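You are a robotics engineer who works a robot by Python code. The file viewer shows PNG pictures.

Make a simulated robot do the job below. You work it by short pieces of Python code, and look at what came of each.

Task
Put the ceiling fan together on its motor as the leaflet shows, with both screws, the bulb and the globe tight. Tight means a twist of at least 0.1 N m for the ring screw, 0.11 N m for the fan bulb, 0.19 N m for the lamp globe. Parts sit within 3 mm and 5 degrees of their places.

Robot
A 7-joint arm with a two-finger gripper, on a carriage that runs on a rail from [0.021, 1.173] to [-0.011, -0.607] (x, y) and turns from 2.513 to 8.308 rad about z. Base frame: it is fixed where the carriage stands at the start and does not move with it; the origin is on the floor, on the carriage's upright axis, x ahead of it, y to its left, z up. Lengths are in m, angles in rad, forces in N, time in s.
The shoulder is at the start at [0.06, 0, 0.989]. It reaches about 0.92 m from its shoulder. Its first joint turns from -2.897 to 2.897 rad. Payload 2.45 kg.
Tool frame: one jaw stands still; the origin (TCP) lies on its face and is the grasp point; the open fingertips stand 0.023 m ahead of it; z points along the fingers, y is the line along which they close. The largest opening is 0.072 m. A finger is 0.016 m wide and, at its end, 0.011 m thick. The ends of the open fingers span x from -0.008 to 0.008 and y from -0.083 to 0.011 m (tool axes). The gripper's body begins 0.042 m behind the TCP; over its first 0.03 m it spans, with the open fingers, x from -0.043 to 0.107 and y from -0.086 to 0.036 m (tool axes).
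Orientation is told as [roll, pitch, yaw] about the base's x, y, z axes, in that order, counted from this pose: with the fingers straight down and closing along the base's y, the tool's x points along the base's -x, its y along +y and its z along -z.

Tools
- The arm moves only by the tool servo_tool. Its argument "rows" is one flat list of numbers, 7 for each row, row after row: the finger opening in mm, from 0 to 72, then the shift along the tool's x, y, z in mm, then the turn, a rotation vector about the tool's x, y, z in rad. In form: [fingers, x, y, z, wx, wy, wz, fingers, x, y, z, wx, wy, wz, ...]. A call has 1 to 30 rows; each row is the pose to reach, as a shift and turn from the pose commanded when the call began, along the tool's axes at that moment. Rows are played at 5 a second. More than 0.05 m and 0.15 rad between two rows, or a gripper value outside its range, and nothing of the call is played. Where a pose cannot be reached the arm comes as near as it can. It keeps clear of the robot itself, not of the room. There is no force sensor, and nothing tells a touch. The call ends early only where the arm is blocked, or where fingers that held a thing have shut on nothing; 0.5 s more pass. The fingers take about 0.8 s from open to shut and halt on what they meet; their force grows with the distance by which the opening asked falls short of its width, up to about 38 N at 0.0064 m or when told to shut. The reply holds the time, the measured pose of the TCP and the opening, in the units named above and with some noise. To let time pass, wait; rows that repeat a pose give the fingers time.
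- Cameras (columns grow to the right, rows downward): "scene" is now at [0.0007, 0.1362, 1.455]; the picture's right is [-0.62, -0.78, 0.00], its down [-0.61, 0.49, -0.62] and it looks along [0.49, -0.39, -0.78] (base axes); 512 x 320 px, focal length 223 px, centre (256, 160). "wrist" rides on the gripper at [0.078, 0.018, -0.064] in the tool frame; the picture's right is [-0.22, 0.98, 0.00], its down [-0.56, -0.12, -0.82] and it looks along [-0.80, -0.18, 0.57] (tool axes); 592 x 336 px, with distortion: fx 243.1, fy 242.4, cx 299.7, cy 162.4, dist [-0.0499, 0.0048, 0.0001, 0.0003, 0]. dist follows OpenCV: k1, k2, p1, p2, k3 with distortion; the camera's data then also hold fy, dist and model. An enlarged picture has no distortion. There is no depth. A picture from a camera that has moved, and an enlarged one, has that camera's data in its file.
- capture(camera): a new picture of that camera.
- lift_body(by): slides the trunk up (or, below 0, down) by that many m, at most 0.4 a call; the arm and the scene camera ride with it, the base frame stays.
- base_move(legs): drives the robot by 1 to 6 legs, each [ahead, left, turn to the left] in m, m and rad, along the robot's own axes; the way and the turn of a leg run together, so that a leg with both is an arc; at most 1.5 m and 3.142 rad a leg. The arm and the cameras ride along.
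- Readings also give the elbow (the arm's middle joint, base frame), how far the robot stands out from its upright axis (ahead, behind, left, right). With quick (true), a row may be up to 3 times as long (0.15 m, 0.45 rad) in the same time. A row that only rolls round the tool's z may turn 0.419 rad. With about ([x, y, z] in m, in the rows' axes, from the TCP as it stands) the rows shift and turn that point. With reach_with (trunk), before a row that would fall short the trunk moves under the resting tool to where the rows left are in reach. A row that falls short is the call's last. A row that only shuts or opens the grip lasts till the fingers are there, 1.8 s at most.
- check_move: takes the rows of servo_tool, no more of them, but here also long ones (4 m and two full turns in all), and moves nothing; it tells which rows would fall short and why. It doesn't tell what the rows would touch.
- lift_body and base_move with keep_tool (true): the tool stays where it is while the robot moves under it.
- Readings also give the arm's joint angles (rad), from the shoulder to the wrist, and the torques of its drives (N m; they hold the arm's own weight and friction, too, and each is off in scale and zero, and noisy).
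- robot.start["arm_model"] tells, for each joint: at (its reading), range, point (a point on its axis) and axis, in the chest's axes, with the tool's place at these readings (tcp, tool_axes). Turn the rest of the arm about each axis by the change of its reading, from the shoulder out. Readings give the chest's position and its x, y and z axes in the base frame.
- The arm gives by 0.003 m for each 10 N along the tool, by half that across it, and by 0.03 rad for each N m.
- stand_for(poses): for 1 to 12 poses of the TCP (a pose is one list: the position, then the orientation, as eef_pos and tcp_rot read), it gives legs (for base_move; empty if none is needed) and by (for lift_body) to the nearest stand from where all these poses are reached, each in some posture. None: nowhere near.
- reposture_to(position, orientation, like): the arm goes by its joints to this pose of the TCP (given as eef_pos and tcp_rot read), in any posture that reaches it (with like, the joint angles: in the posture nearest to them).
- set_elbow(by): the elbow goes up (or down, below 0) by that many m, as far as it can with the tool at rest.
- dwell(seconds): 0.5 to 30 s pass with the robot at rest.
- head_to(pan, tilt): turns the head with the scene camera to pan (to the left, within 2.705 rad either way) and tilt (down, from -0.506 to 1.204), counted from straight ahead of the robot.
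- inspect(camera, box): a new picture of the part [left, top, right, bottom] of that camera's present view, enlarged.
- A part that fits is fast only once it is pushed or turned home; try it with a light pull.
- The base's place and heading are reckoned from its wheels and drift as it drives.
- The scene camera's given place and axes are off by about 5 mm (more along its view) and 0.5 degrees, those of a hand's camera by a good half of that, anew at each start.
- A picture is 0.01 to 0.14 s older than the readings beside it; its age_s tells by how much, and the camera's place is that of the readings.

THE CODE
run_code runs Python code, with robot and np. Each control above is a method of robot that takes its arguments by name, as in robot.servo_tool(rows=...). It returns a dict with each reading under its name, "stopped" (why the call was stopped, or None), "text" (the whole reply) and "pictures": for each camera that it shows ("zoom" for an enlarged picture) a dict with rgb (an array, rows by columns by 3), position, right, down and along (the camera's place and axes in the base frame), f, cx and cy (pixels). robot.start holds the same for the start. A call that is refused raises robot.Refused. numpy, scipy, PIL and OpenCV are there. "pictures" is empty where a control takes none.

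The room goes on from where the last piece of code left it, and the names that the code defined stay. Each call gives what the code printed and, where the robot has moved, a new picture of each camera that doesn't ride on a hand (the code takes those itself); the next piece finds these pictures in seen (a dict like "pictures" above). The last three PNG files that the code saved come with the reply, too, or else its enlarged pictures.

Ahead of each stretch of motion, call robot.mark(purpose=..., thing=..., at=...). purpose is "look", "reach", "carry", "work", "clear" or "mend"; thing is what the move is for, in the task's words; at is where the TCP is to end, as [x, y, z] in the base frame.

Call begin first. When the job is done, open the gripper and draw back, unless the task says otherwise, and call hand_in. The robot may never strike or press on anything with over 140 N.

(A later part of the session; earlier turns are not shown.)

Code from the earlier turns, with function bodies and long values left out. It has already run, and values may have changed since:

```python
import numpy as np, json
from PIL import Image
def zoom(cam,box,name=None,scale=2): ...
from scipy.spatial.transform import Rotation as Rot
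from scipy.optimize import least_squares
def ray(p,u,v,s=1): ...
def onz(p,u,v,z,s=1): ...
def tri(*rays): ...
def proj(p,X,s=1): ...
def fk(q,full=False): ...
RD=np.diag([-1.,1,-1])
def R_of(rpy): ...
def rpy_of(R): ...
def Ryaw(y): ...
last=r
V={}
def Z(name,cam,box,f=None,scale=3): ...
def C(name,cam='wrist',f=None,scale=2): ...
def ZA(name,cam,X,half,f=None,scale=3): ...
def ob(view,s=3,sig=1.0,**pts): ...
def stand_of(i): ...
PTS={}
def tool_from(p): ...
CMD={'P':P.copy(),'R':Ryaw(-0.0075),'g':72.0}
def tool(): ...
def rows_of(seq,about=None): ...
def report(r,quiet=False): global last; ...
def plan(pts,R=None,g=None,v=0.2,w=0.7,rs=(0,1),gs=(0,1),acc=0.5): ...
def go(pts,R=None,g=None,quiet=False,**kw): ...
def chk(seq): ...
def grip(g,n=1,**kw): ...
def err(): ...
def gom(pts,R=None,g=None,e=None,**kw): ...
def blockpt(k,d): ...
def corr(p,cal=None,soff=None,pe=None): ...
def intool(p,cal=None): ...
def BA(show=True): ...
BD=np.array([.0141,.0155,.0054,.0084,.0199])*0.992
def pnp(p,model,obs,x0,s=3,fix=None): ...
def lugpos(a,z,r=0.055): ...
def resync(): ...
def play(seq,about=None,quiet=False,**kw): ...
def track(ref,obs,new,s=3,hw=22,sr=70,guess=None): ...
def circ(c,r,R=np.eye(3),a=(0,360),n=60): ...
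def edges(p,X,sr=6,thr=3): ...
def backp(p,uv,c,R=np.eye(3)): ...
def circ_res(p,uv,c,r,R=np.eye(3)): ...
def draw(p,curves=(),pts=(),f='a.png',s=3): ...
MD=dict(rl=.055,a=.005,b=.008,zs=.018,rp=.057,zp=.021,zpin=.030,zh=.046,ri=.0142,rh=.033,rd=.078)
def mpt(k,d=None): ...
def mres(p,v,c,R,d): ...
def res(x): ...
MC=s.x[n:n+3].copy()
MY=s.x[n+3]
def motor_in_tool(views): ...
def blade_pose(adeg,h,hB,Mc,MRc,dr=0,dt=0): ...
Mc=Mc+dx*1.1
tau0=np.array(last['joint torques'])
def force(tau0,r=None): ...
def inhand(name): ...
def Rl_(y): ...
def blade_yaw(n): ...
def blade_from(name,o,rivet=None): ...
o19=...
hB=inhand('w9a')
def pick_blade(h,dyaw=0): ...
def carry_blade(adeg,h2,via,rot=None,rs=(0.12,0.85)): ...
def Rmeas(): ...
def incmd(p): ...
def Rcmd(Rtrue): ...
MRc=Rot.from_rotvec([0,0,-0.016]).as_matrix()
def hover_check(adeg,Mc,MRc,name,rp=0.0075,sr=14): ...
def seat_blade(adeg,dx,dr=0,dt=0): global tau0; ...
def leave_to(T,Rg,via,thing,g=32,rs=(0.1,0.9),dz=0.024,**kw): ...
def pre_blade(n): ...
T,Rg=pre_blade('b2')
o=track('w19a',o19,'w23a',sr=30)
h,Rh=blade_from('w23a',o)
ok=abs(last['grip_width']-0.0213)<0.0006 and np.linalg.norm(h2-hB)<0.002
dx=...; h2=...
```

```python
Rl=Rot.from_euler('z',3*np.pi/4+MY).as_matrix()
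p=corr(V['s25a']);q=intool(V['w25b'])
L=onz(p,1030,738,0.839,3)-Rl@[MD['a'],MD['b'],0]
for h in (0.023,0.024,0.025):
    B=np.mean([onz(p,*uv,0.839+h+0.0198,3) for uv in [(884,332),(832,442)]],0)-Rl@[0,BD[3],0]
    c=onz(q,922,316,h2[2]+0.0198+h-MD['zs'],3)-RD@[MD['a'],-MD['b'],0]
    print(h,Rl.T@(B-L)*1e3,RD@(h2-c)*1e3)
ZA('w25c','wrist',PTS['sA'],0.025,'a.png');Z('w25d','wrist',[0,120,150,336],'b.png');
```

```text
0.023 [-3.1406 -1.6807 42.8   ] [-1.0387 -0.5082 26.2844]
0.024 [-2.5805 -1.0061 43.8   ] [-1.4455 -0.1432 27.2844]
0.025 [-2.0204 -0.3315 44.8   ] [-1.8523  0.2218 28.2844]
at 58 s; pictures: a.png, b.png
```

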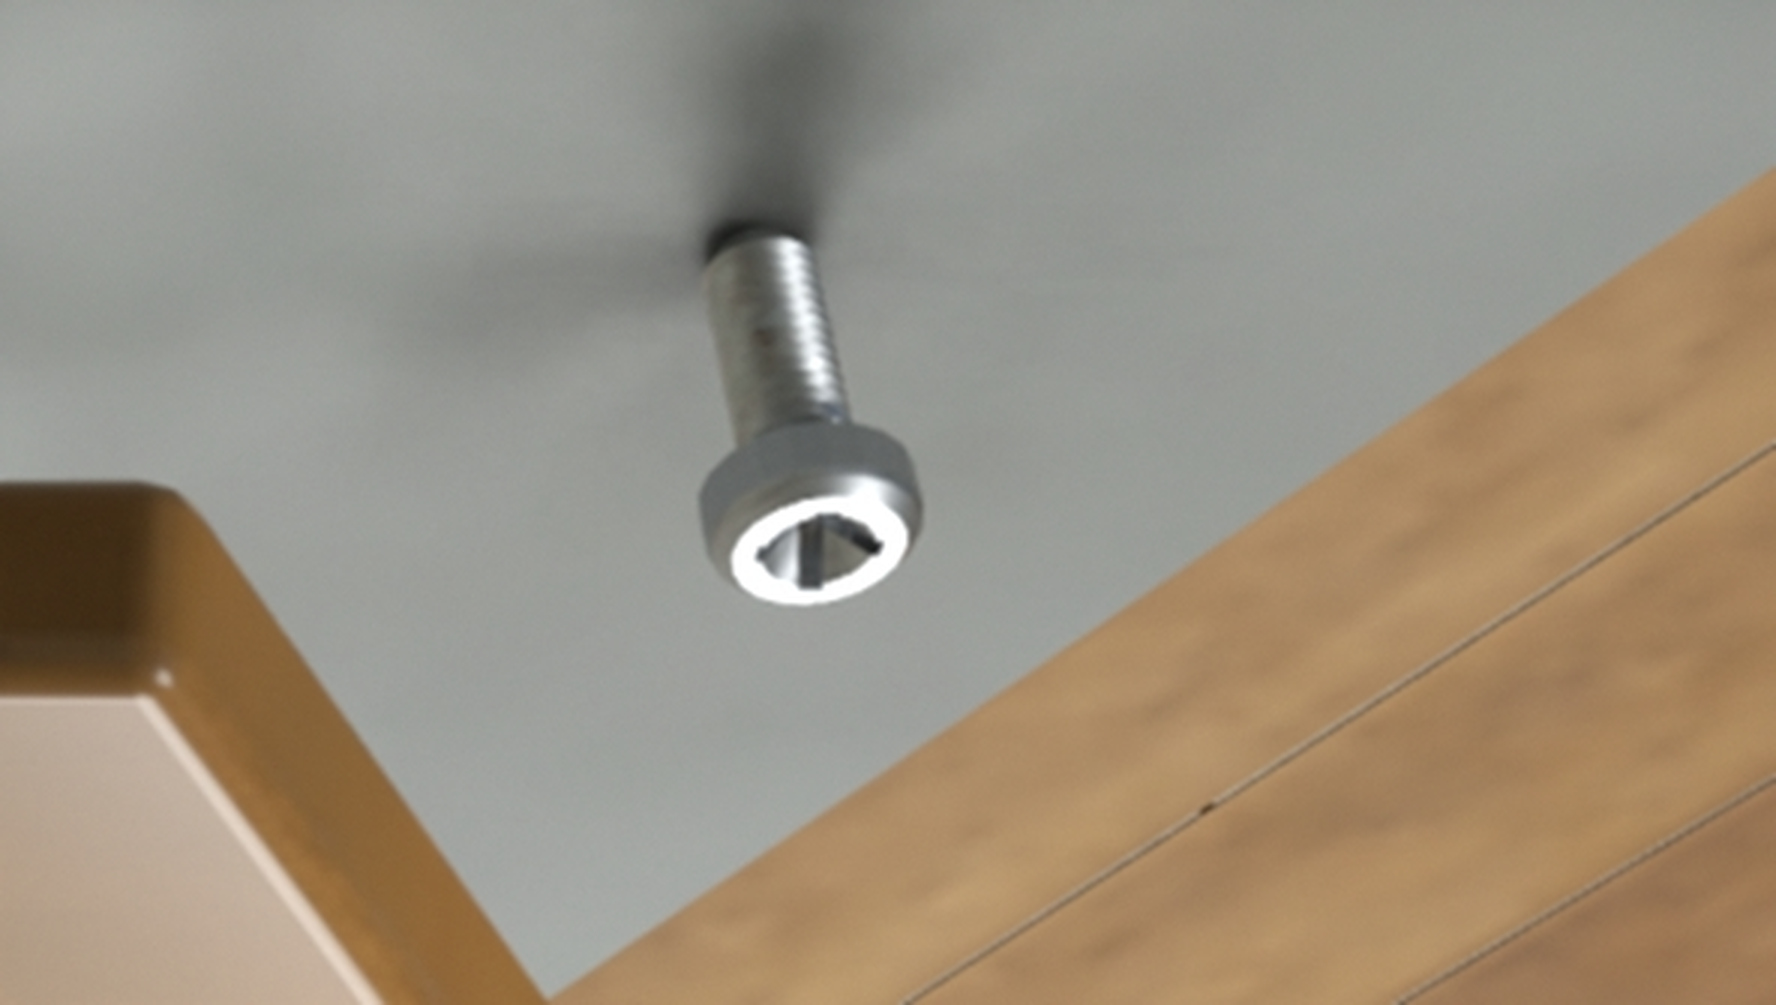

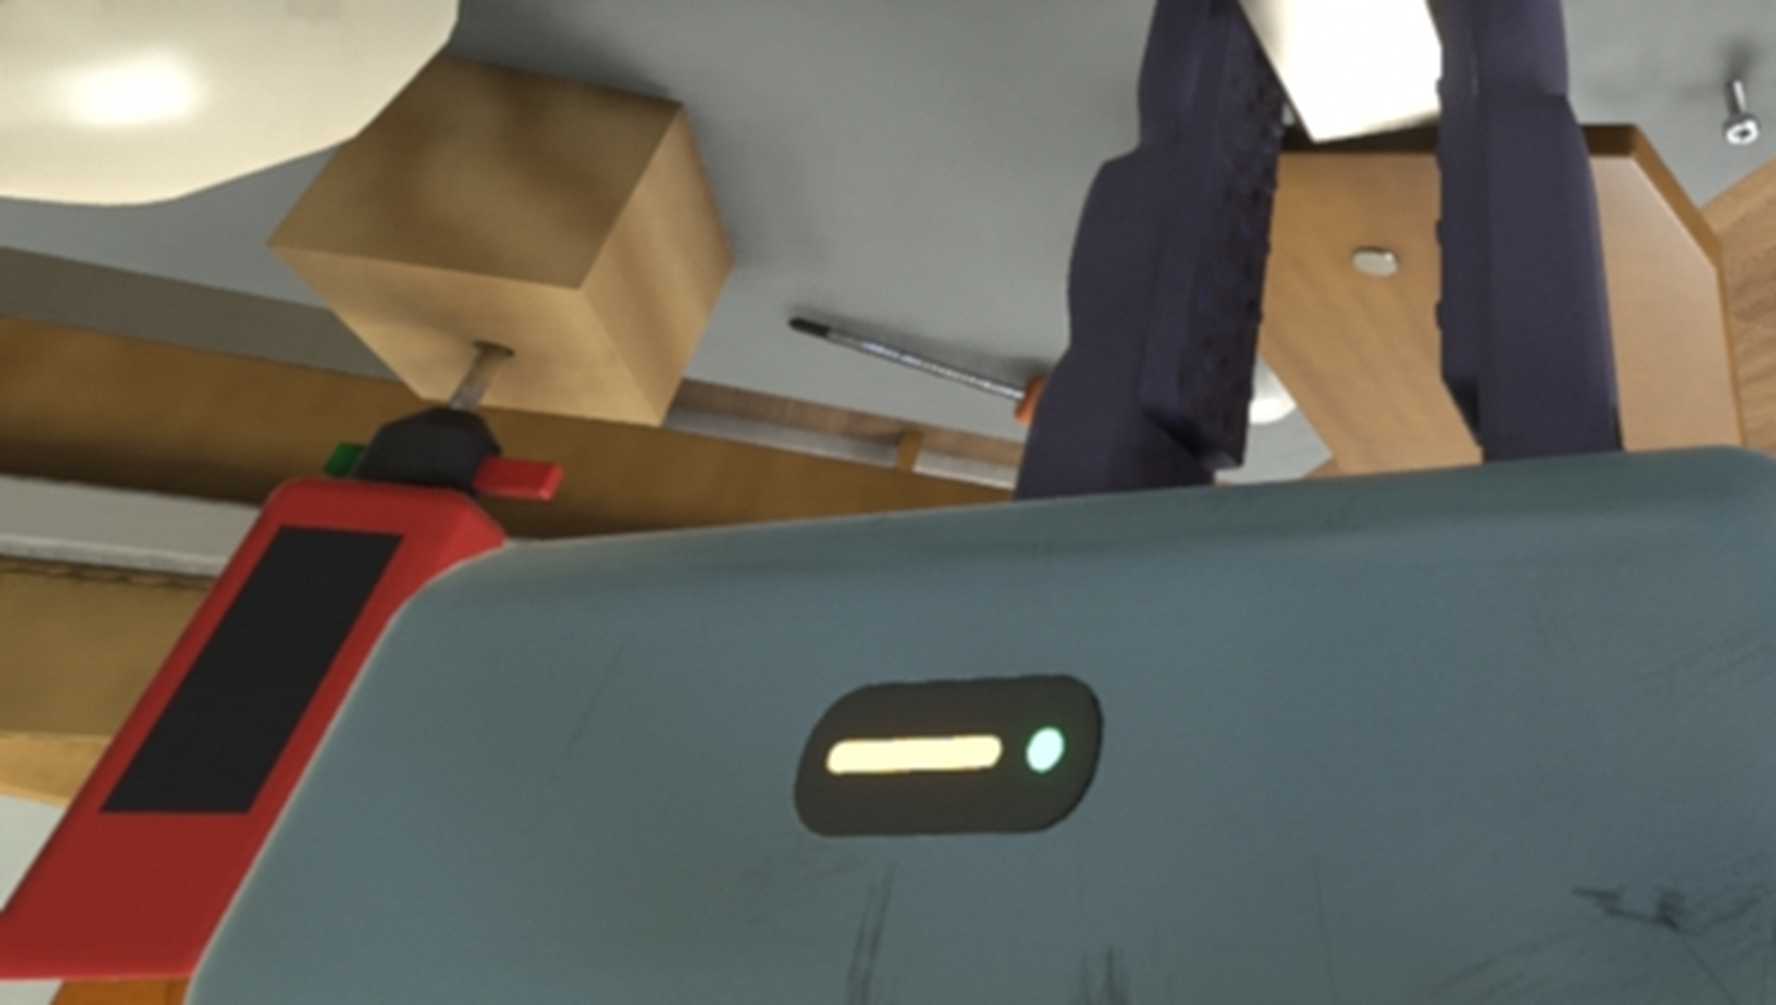

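```python
z=Z('w25e','wrist',[205,10,265,45])
im=(255*(z['rgb']/255.)**0.5).astype(np.uint8);Image.fromarray(im).resize((1776,1005),Image.LANCZOS).save('a.png')
for h in (0.023,0.024,0.025):
    c=onz(q,924,316,h2[2]+0.0198+h-MD['zs']-0.002,3)-RD@[MD['a']-.002,-MD['b']+.002,0];print(h,RD@(h2-c)*1e3)
```

```text
0.023 [-2.2538  0.632  24.2844]
0.024 [-2.6608  0.9956 25.2844]
0.025 [-3.0679  1.3592 26.2844]
at 58 s; pictures: a.png
```

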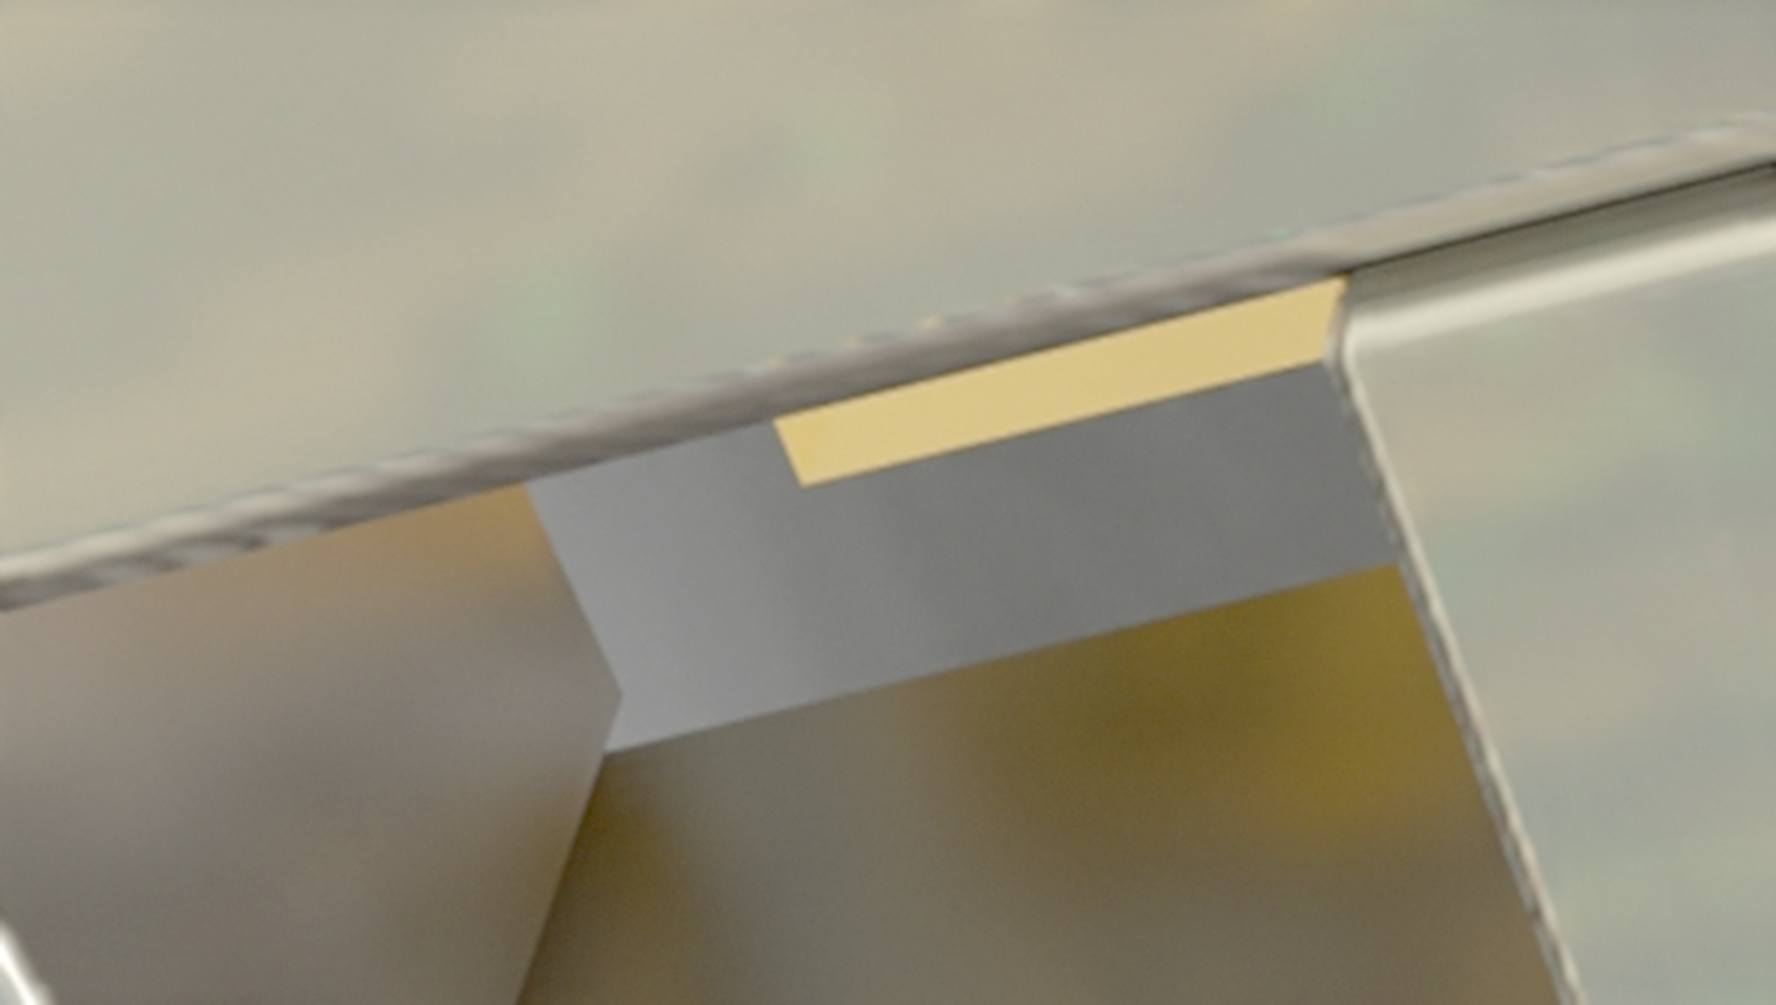

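```python
ob('w25c',sig=3,sA=(820,549));ob('w25d',sig=1.5,db=(682,102),dc=(580,290),dh=(494,350))
dx=Rl@[0.0018,0.0003,-0.0001]
seat_blade(135,dx)
Z('w26a','wrist',[140,0,350,120],'b.png',2);
```

```text
t 60.0 stopped None P [ 0.4578 -0.1201  0.8648] rpy [0.0011 0.0022 2.3461] g 0.0213 
  err mm [-0.1196 -0.5182 -0.2345] rot [-0.0022  0.0012  0.0033] 
  q [0.035, 0.71, 0.717, 2.018, -0.951, 0.805, -1.401] tau [1.04, -18.02, 4.22, -6.91, 0.0, -0.08, 0.33]
[0.44 0.38 3.86 0.09 0.35 0.08]
at 60 s; pictures: scene, b.png
```

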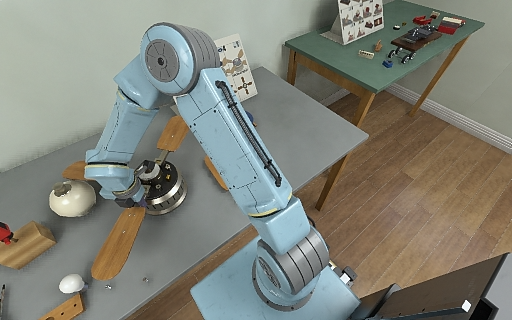

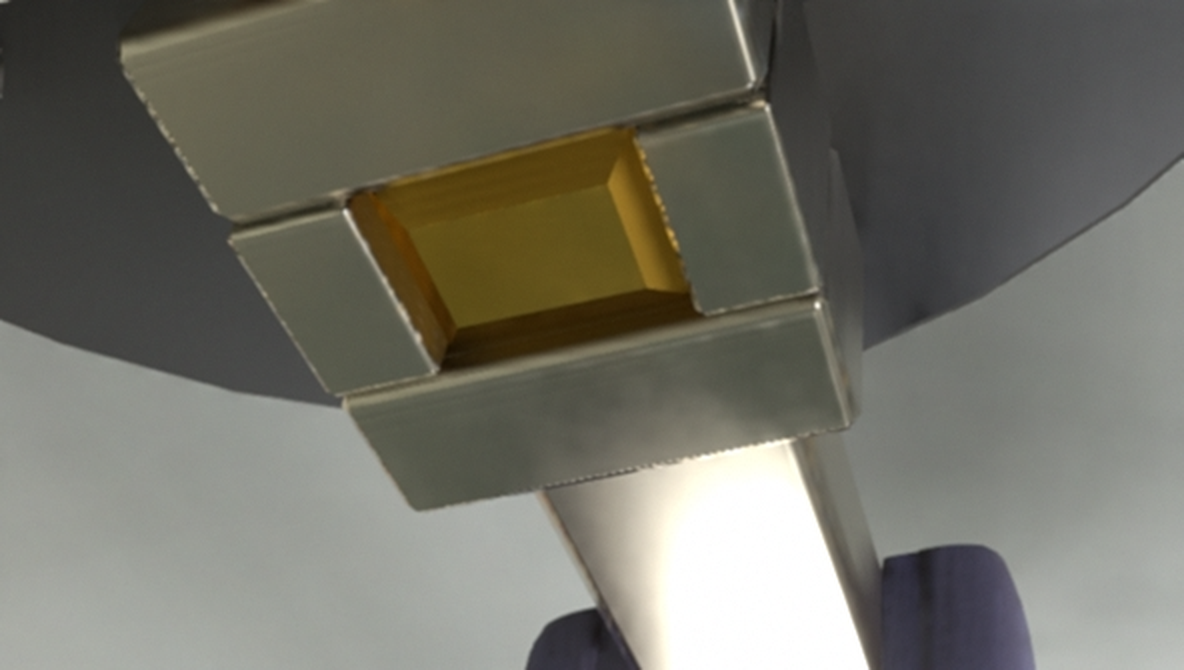

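```python
T,Rg=pre_blade('b1')
P=CMD['P'];seq=plan([P+[0,0,0.035],P+[0,0,0.085],[0.42,-0.25,0.94],T+[0,0,0.1],T],Rg,rs=(0.08,0.88),v=0.22,acc=0.7)
t=robot.check_move(rows=rows_of(seq[:30]))['text'];print(len(seq),t)
if 'every row' in t:
    leave_to(T,Rg,[[0.42,-0.25,0.94]],'fan blade',rs=(0.08,0.88))
    Z('w27a','wrist',[140,0,350,120],'b.png',2);ZA('s27a','scene',MC+[0,0,0.02],0.1,'c.png',2);
    o=track('w19a',o19,'w27a',sr=35);print({k:np.round(v) for k,v in o.items()});h,Rh=blade_from('w27a',o)
```

```text
24 every row is in reach
t 66.3 stopped None P [ 0.3712 -0.385   0.7887] rpy [-0.0009  0.     -0.1257] g 0.0322 
  err mm [-1.7874  0.0283 -1.3314] rot [-0.0009  0.0001  0.0006] 
  q [0.173, 0.634, 0.014, 2.47, -0.286, 0.044, 0.22] tau [0.87, -16.97, 0.29, -3.29, 0.14, -0.04, 0.32]
{'gw': array([503., 128.]), 'gG': array([640.,  95.]), 'hw': array([629., 362.]), 'hG': array([754., 335.]), 'hH': array([1077.,  258.]), 'hW': array([1224.,  224.]), 'Lw': array([716., 526.]), 'LW': array([1264.,  409.]), 'hGb': array([815., 151.])}
[ 0.0441 -0.0131  0.0295] [-0.0009 -0.0022  0.0017] 3.865927346479723
at 66 s; pictures: scene, b.png, c.png
```

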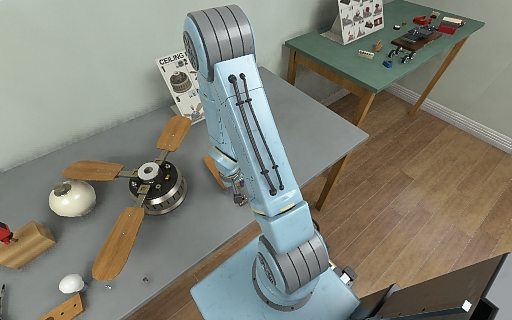

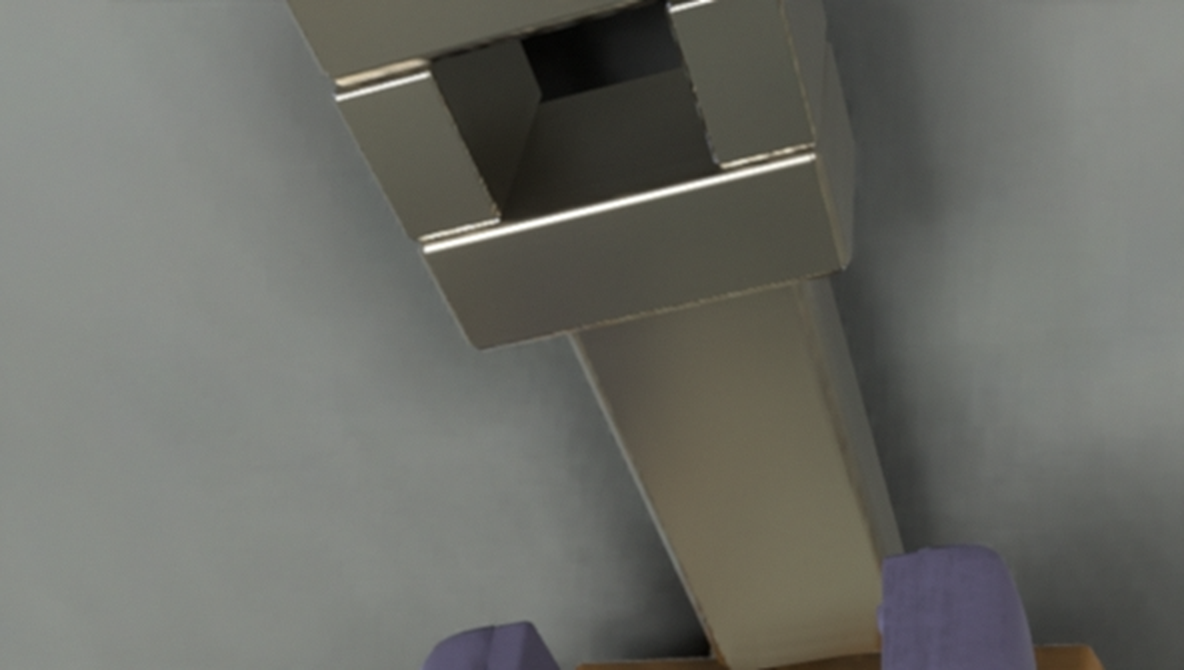

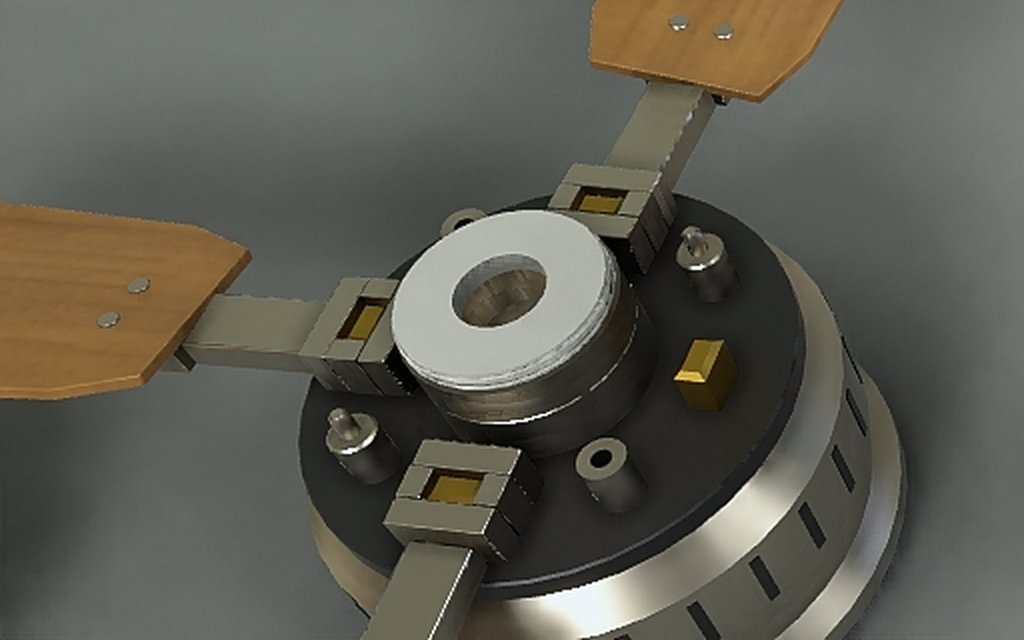

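```python
play(pick_blade(h,0.002))
Z('w28a','wrist',[140,0,350,120]);h2=inhand('w28a')
ok=abs(last['grip_width']-0.0213)<0.0006 and np.linalg.norm(h2-hB)<0.002
if ok:
    seq=carry_blade(-135,h2,[[0.43,-0.33,0.935]],rs=(0.12,0.85))
    t=robot.check_move(rows=rows_of(seq[:30]))['text'];print(len(seq),t)
    if 'every row' in t:
        r=play(seq)
        if not r['stopped']:
            Z('w29a','wrist',[140,0,350,120]);h2=inhand('w29a')
            dx=hover_check(-135,Mc,MRc,'w29b',0.0075,sr=18)
            ZA('s29a','scene',lugpos(-3*np.pi/4,0.025),0.04,'c.png');
```

```text
move [  1.4483  -2.2127 -24.3436]
t 68.3 stopped None P [ 0.3721 -0.3882  0.7648] rpy [-0.001  -0.0039 -0.1292] g 0.0213 
  err mm [-2.2852 -0.9592 -0.8825] rot [-0.0015 -0.0037 -0.0049] 
  q [0.154, 0.709, -0.014, 2.457, -0.267, -0.031, 0.236] tau [0.88, -16.7, 0.27, -2.63, 0.08, -0.04, 0.3]
12 free [ 0.0467 -0.0115  0.0057] [-0.0018 -0.0143 -0.0039] 4.4
fixed [ 0.0467 -0.0115  0.0057] [-0.0002 -0.0041 -0.0017] 4.4
24 every row is in reach
t 73.4 stopped None P [ 0.4709 -0.2651  0.8917] rpy [ 0.0016  0.0013 -2.3657] g 0.0213 
  err mm [-2.4786 -0.091  -0.0384] rot [-0.0002 -0.002   0.0065] 
  q [-0.417, 0.504, -0.321, 2.112, 0.119, 0.654, 2.079] tau [1.95, -17.88, -0.78, -7.01, 0.19, -0.02, 0.27]
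11 free [ 0.0467 -0.0113  0.0055] [ 0.0022 -0.0093  0.0023] 5.2
fixed [ 0.0467 -0.0113  0.0054] [ 0.0001 -0.0027  0.0013] 5.0
motor shift (radial,tang,up) mm [ 1.5811 -0.7272 -0.6594] rms 0.6 [30, 30, 30]
hole rel. lug [-1.5062  0.6501 25.9872]
at 73 s; pictures: scene, a.png, c.png
```

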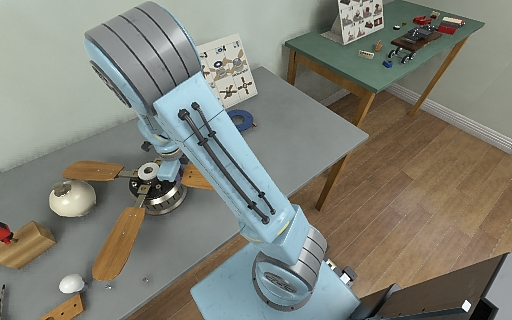

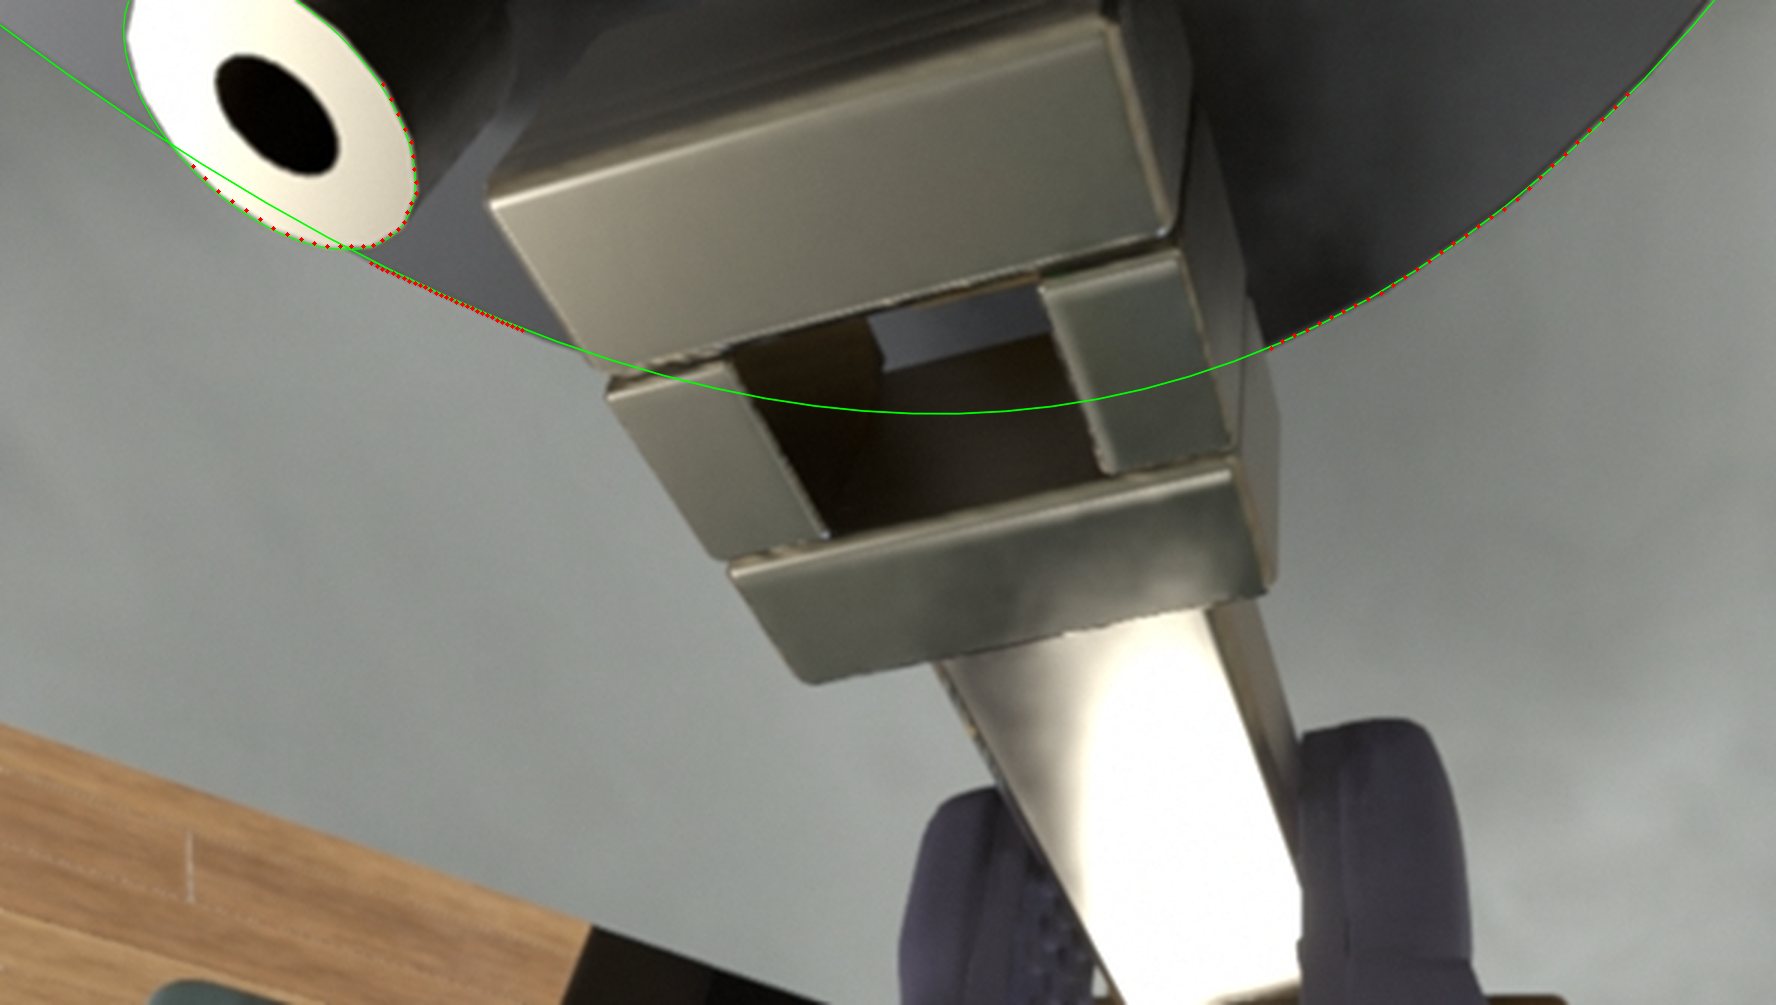

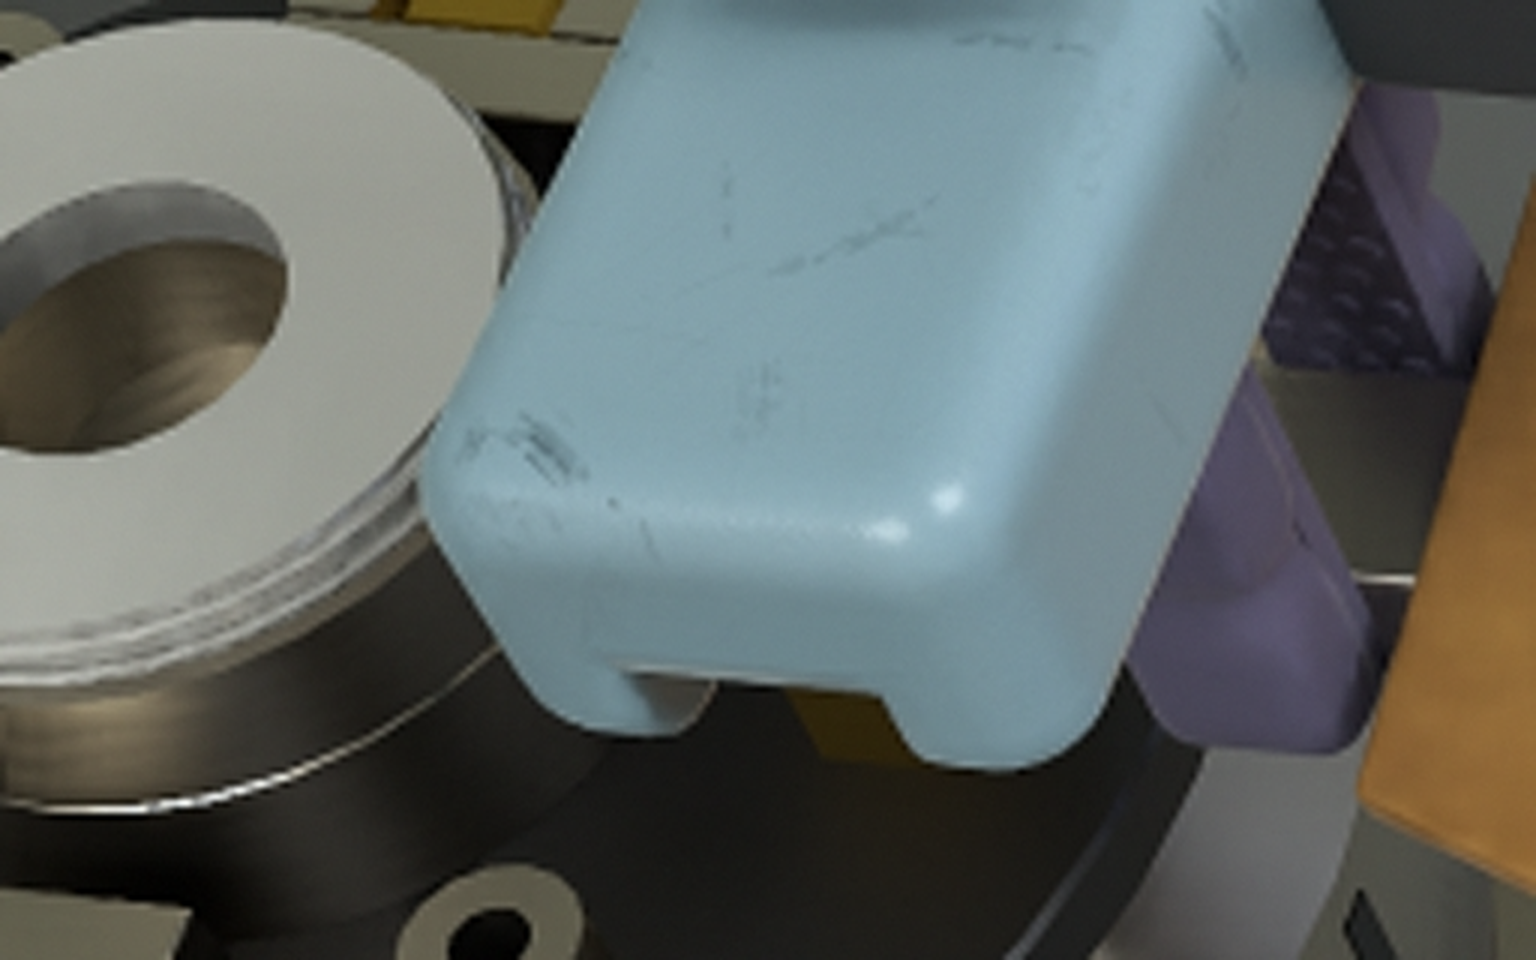

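```python
ob('w29b',sig=2,postA=(279,117));ob('w11b',sig=2,postB=(249,105))
seat_blade(-135,dx)
Z('w30a','wrist',[140,0,350,120],'b.png',2);
BA(False)
for k in ('sock','postA','postB','gk','dh','db','sA','sB','h1','h2','h3','h4'): print(k,PTS[k])
RC=np.mean([PTS[k] for k in('h1','h2','h3','h4')],0)
for v in ('w1r','wr','w2d'):
    p=corr(V[v]);out=[]
    for r,a,dz in ((0.034,(0,360),0),(0.076,(0,360),0)):
        E=edges(p,circ(RC,r,a=a if v!='w2d' else (40,160)),4);Q=backp(p,E,RC)
        s=least_squares(lambda x:np.linalg.norm(Q[:,:2]-x[:2],axis=1)-x[2],[0,0,r],loss='soft_l1',f_scale=2e-4);out.append(s.x*1e3)
    print(v,out)
p=corr(V['w2d']);a=onz(p,580,399,RC[2],3)
for t in (.005,.006,.007): print(t,proj(p,a-[0,0,t],3))
E=edges(p,circ(PTS['h1'],.0035),4);Q=backp(p,E,PTS['h1']);print(least_squares(lambda x:np.linalg.norm(Q[:,:2]-x[:2],axis=1)-x[2],[0,0,.0035],loss='soft_l1',f_scale=2e-4).x*1e3)
p=corr(V['w1r']);print('sticks',[onz(p,*uv,RC[2]-0.006,3) for uv in [(472,262),(535,255),(1228,163),(1292,153),(492,846),(545,842),(1124,776),(1178,773)]])
p=corr(V['wm']);c=PTS['sock']
draw(p,[circ(c,.0316),circ(c-[0,0,.007],.0325),circ(c-[0,0,.0225],.033),circ(c-[0,0,.0444],.033)],f='a.png')
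```

```text
t 75.4 stopped None P [ 0.4706 -0.2656  0.8647] rpy [ 0.0003  0.0069 -2.3727] g 0.0213 
  err mm [-1.018  -0.16    0.4211] rot [ 0.0038 -0.0069  0.0058] 
  q [-0.389, 0.553, -0.288, 2.136, 0.188, 0.564, 2.068] tau [2.52, -15.68, -1.12, -5.28, -0.09, 0.14, 0.24]
[ 1.62  1.68  4.44  0.15 -0.05 -0.03]
wrist [-0.8093 -0.5276 -2.9352 -0.1394  8.0713  1.6077] sd [0.4989 0.5005 0.7409 1.7091 1.6562 1.3485]
scene [ 0.4912  1.4248 -4.6915  7.279  -4.7764  0.3856] sd [1.593  1.639  1.4144 2.2252 2.2155 2.0355]
{1: array([0., 0., 0.]), 0: array([-0.0015, -0.0006,  0.0016])} rms 0.5286844106037748
sock [ 0.5352 -0.1865  0.885 ]
postA [ 0.4785 -0.1856  0.8592]
postB [ 0.5927 -0.1876  0.8592]
gk [0.6637 0.0554 0.8738]
dh [0.6024 0.2117 0.8107]
db [0.5773 0.1543 0.7412]
sA [ 0.2921 -0.0288  0.7599]
sB [0.34   0.0598 0.76  ]
h1 [ 0.6269 -0.6034  0.7569]
h2 [ 0.6534 -0.6795  0.7569]
h3 [ 0.7296 -0.6532  0.7569]
h4 [ 0.7033 -0.5771  0.7569]
w1r [array([ 0.0842,  0.1197, 34.3945]), array([ 0.0843,  0.1384, 75.9538])]
wr [array([ 0.3375, -0.1228, 34.3566]), array([ 0.2979, -0.113 , 75.9326])]
w2d [array([ 0.5883,  1.6923, 32.8992]), array([ 0.3945, -0.6234, 76.6675])]
0.005 [[565.0912 338.5674]]
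0.006 [[562.1157 326.6305]]
0.007 [[559.15   314.7335]]
[-0.0005  0.0857  3.3624]
sticks [array([ 0.5985, -0.681 ,  0.7509]), array([ 0.5989, -0.6725,  0.7509]), array([ 0.5999, -0.5808,  0.7509]), array([ 0.5997, -0.5725,  0.7509]), array([ 0.7563, -0.684 ,  0.7509]), array([ 0.757 , -0.6754,  0.7509]), array([ 0.7577, -0.5839,  0.7509]), array([ 0.7588, -0.5754,  0.7509])]
at 75 s; pictures: scene, b.png, a.png
```

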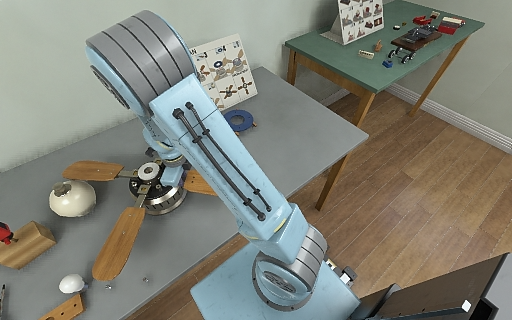

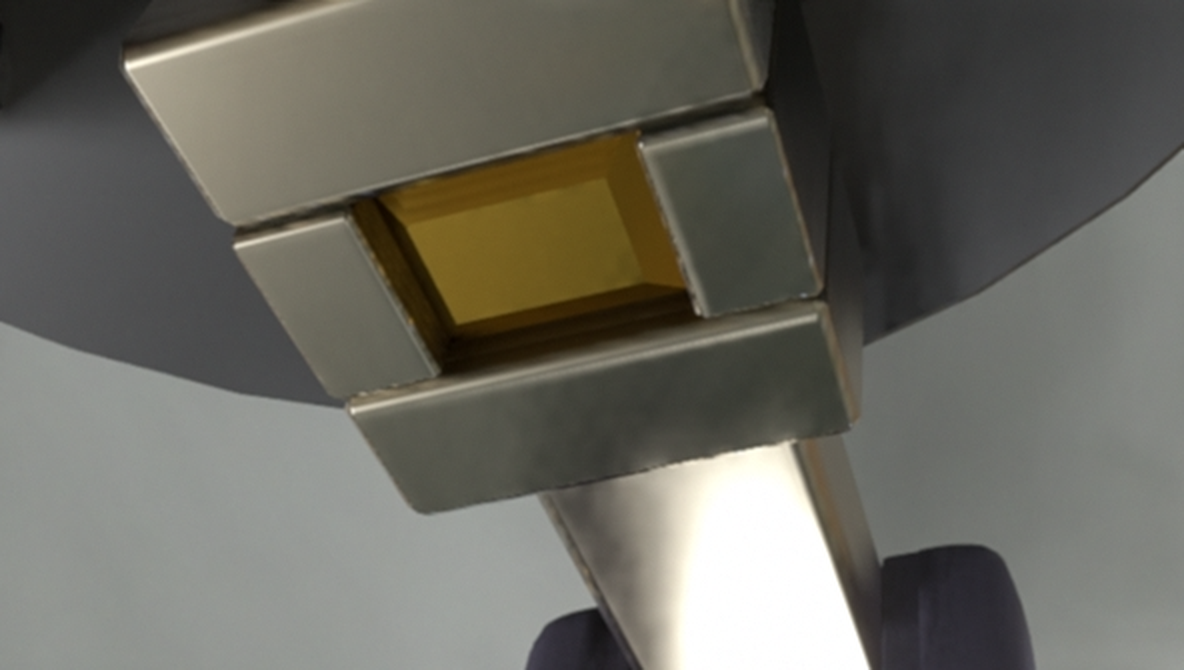

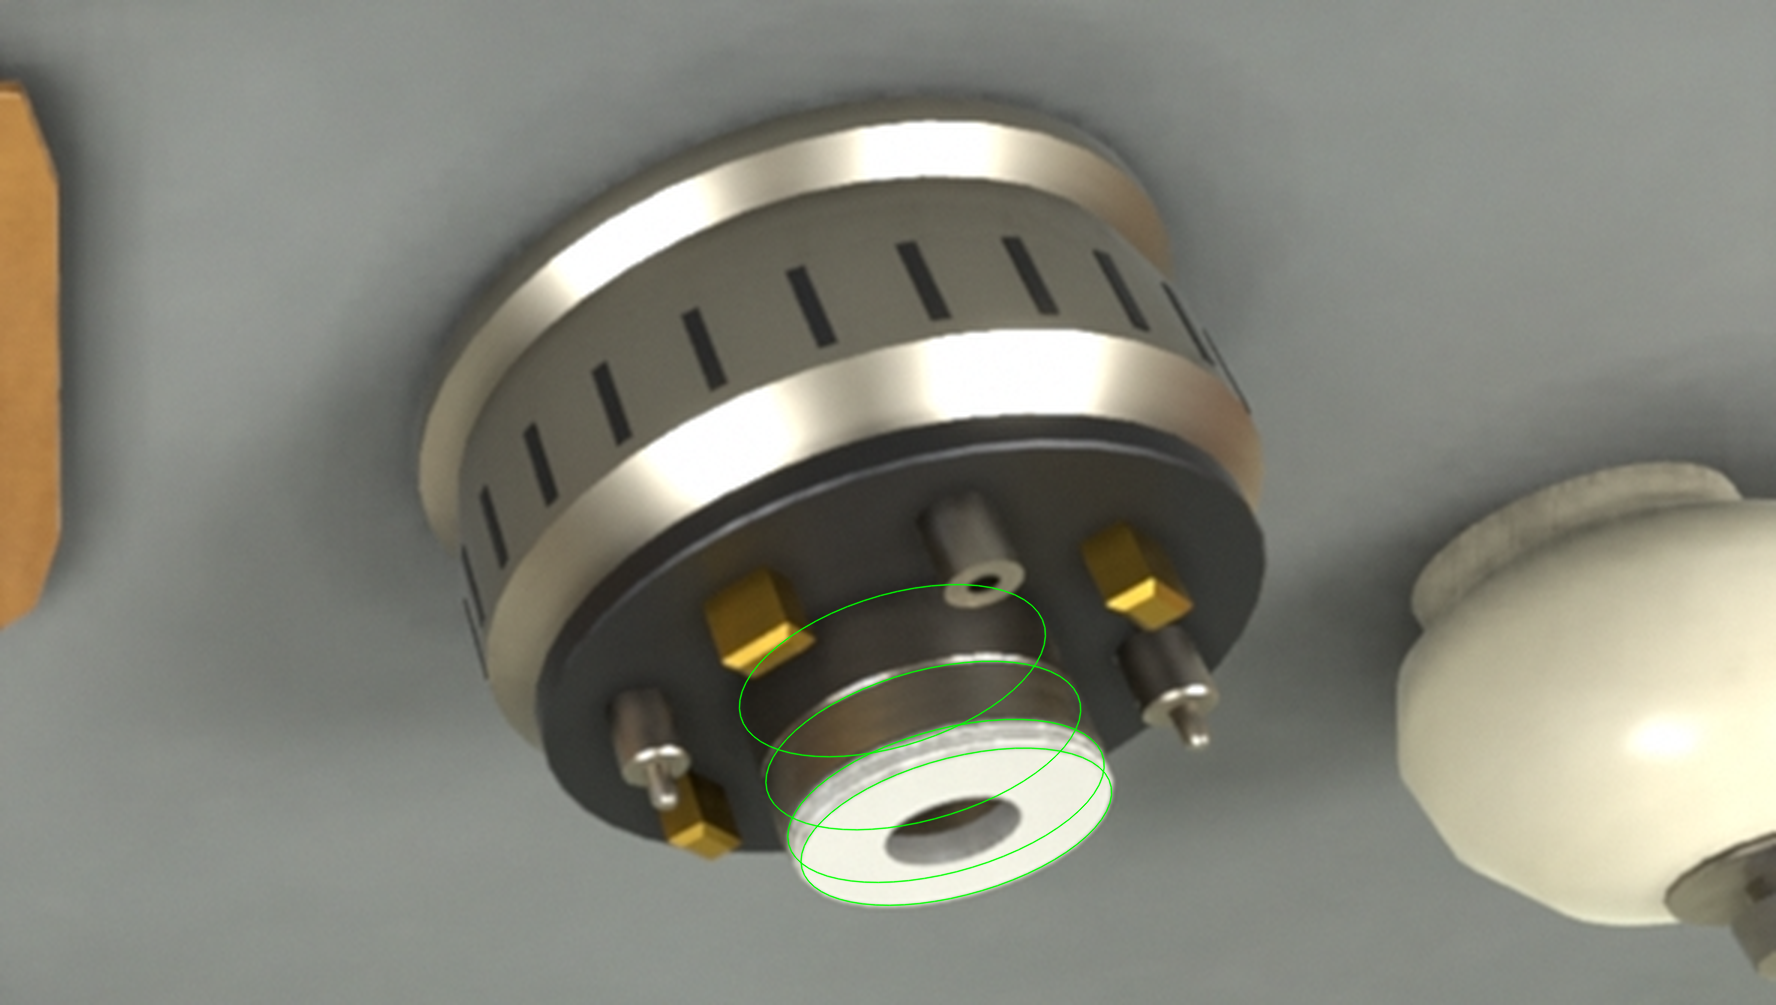

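```python
d1=PTS['h1']-PTS['h3'];d2=PTS['h4']-PTS['h2'];ra=(np.arctan2(d1[1],d1[0])+np.arctan2(d2[1],d2[0])+np.pi/2)/2;print(np.degrees(ra),RC)
psi=ra+np.pi/2-2*np.pi;Rg=Ryaw(psi)
T=RC+[0.002,0,0]-Rg@[0,0.0335-0.004,0.018]+[0,0,0.02]
P=CMD['P'];seq=plan([P+[0,0,0.035],P+[0,0,0.085],[0.55,-0.43,0.93],T+[0,0,0.1],T],Rg,rs=(0.08,0.88),v=0.22,acc=0.7)
t=robot.check_move(rows=rows_of(seq[:29]+[(T-[0,0,0.02],Rg,52)]))['text'];print(len(seq),t)
if 'every row' in t:
    leave_to(T,Rg,[[0.55,-0.43,0.93]],'ring',g=52,dz=0.02,gs=(0.2,1))
    C('w31',f='a.png');Z('w31a','wrist',[190,0,592,230],'b.png');ZA('s31a','scene',MC+[0,0,0.02],0.1,'c.png',3);
```

```text
154.0986254626025 [ 0.6783 -0.6283  0.7569]
16 every row is in reach
t 80.0 stopped None P [ 0.6525 -0.618   0.7943] rpy [ 0.0014  0.0027 -2.0251] g 0.052 
  err mm [-1.2692 -2.5528 -0.5734] rot [ 0.0018 -0.0024 -0.0022] 
  q [0.339, 1.114, -0.218, 1.101, -0.056, 1.112, 1.136] tau [0.97, -28.59, -1.08, -8.74, 0.1, 0.02, 0.31]
at 80 s; pictures: scene, a.png, b.png, c.png
```

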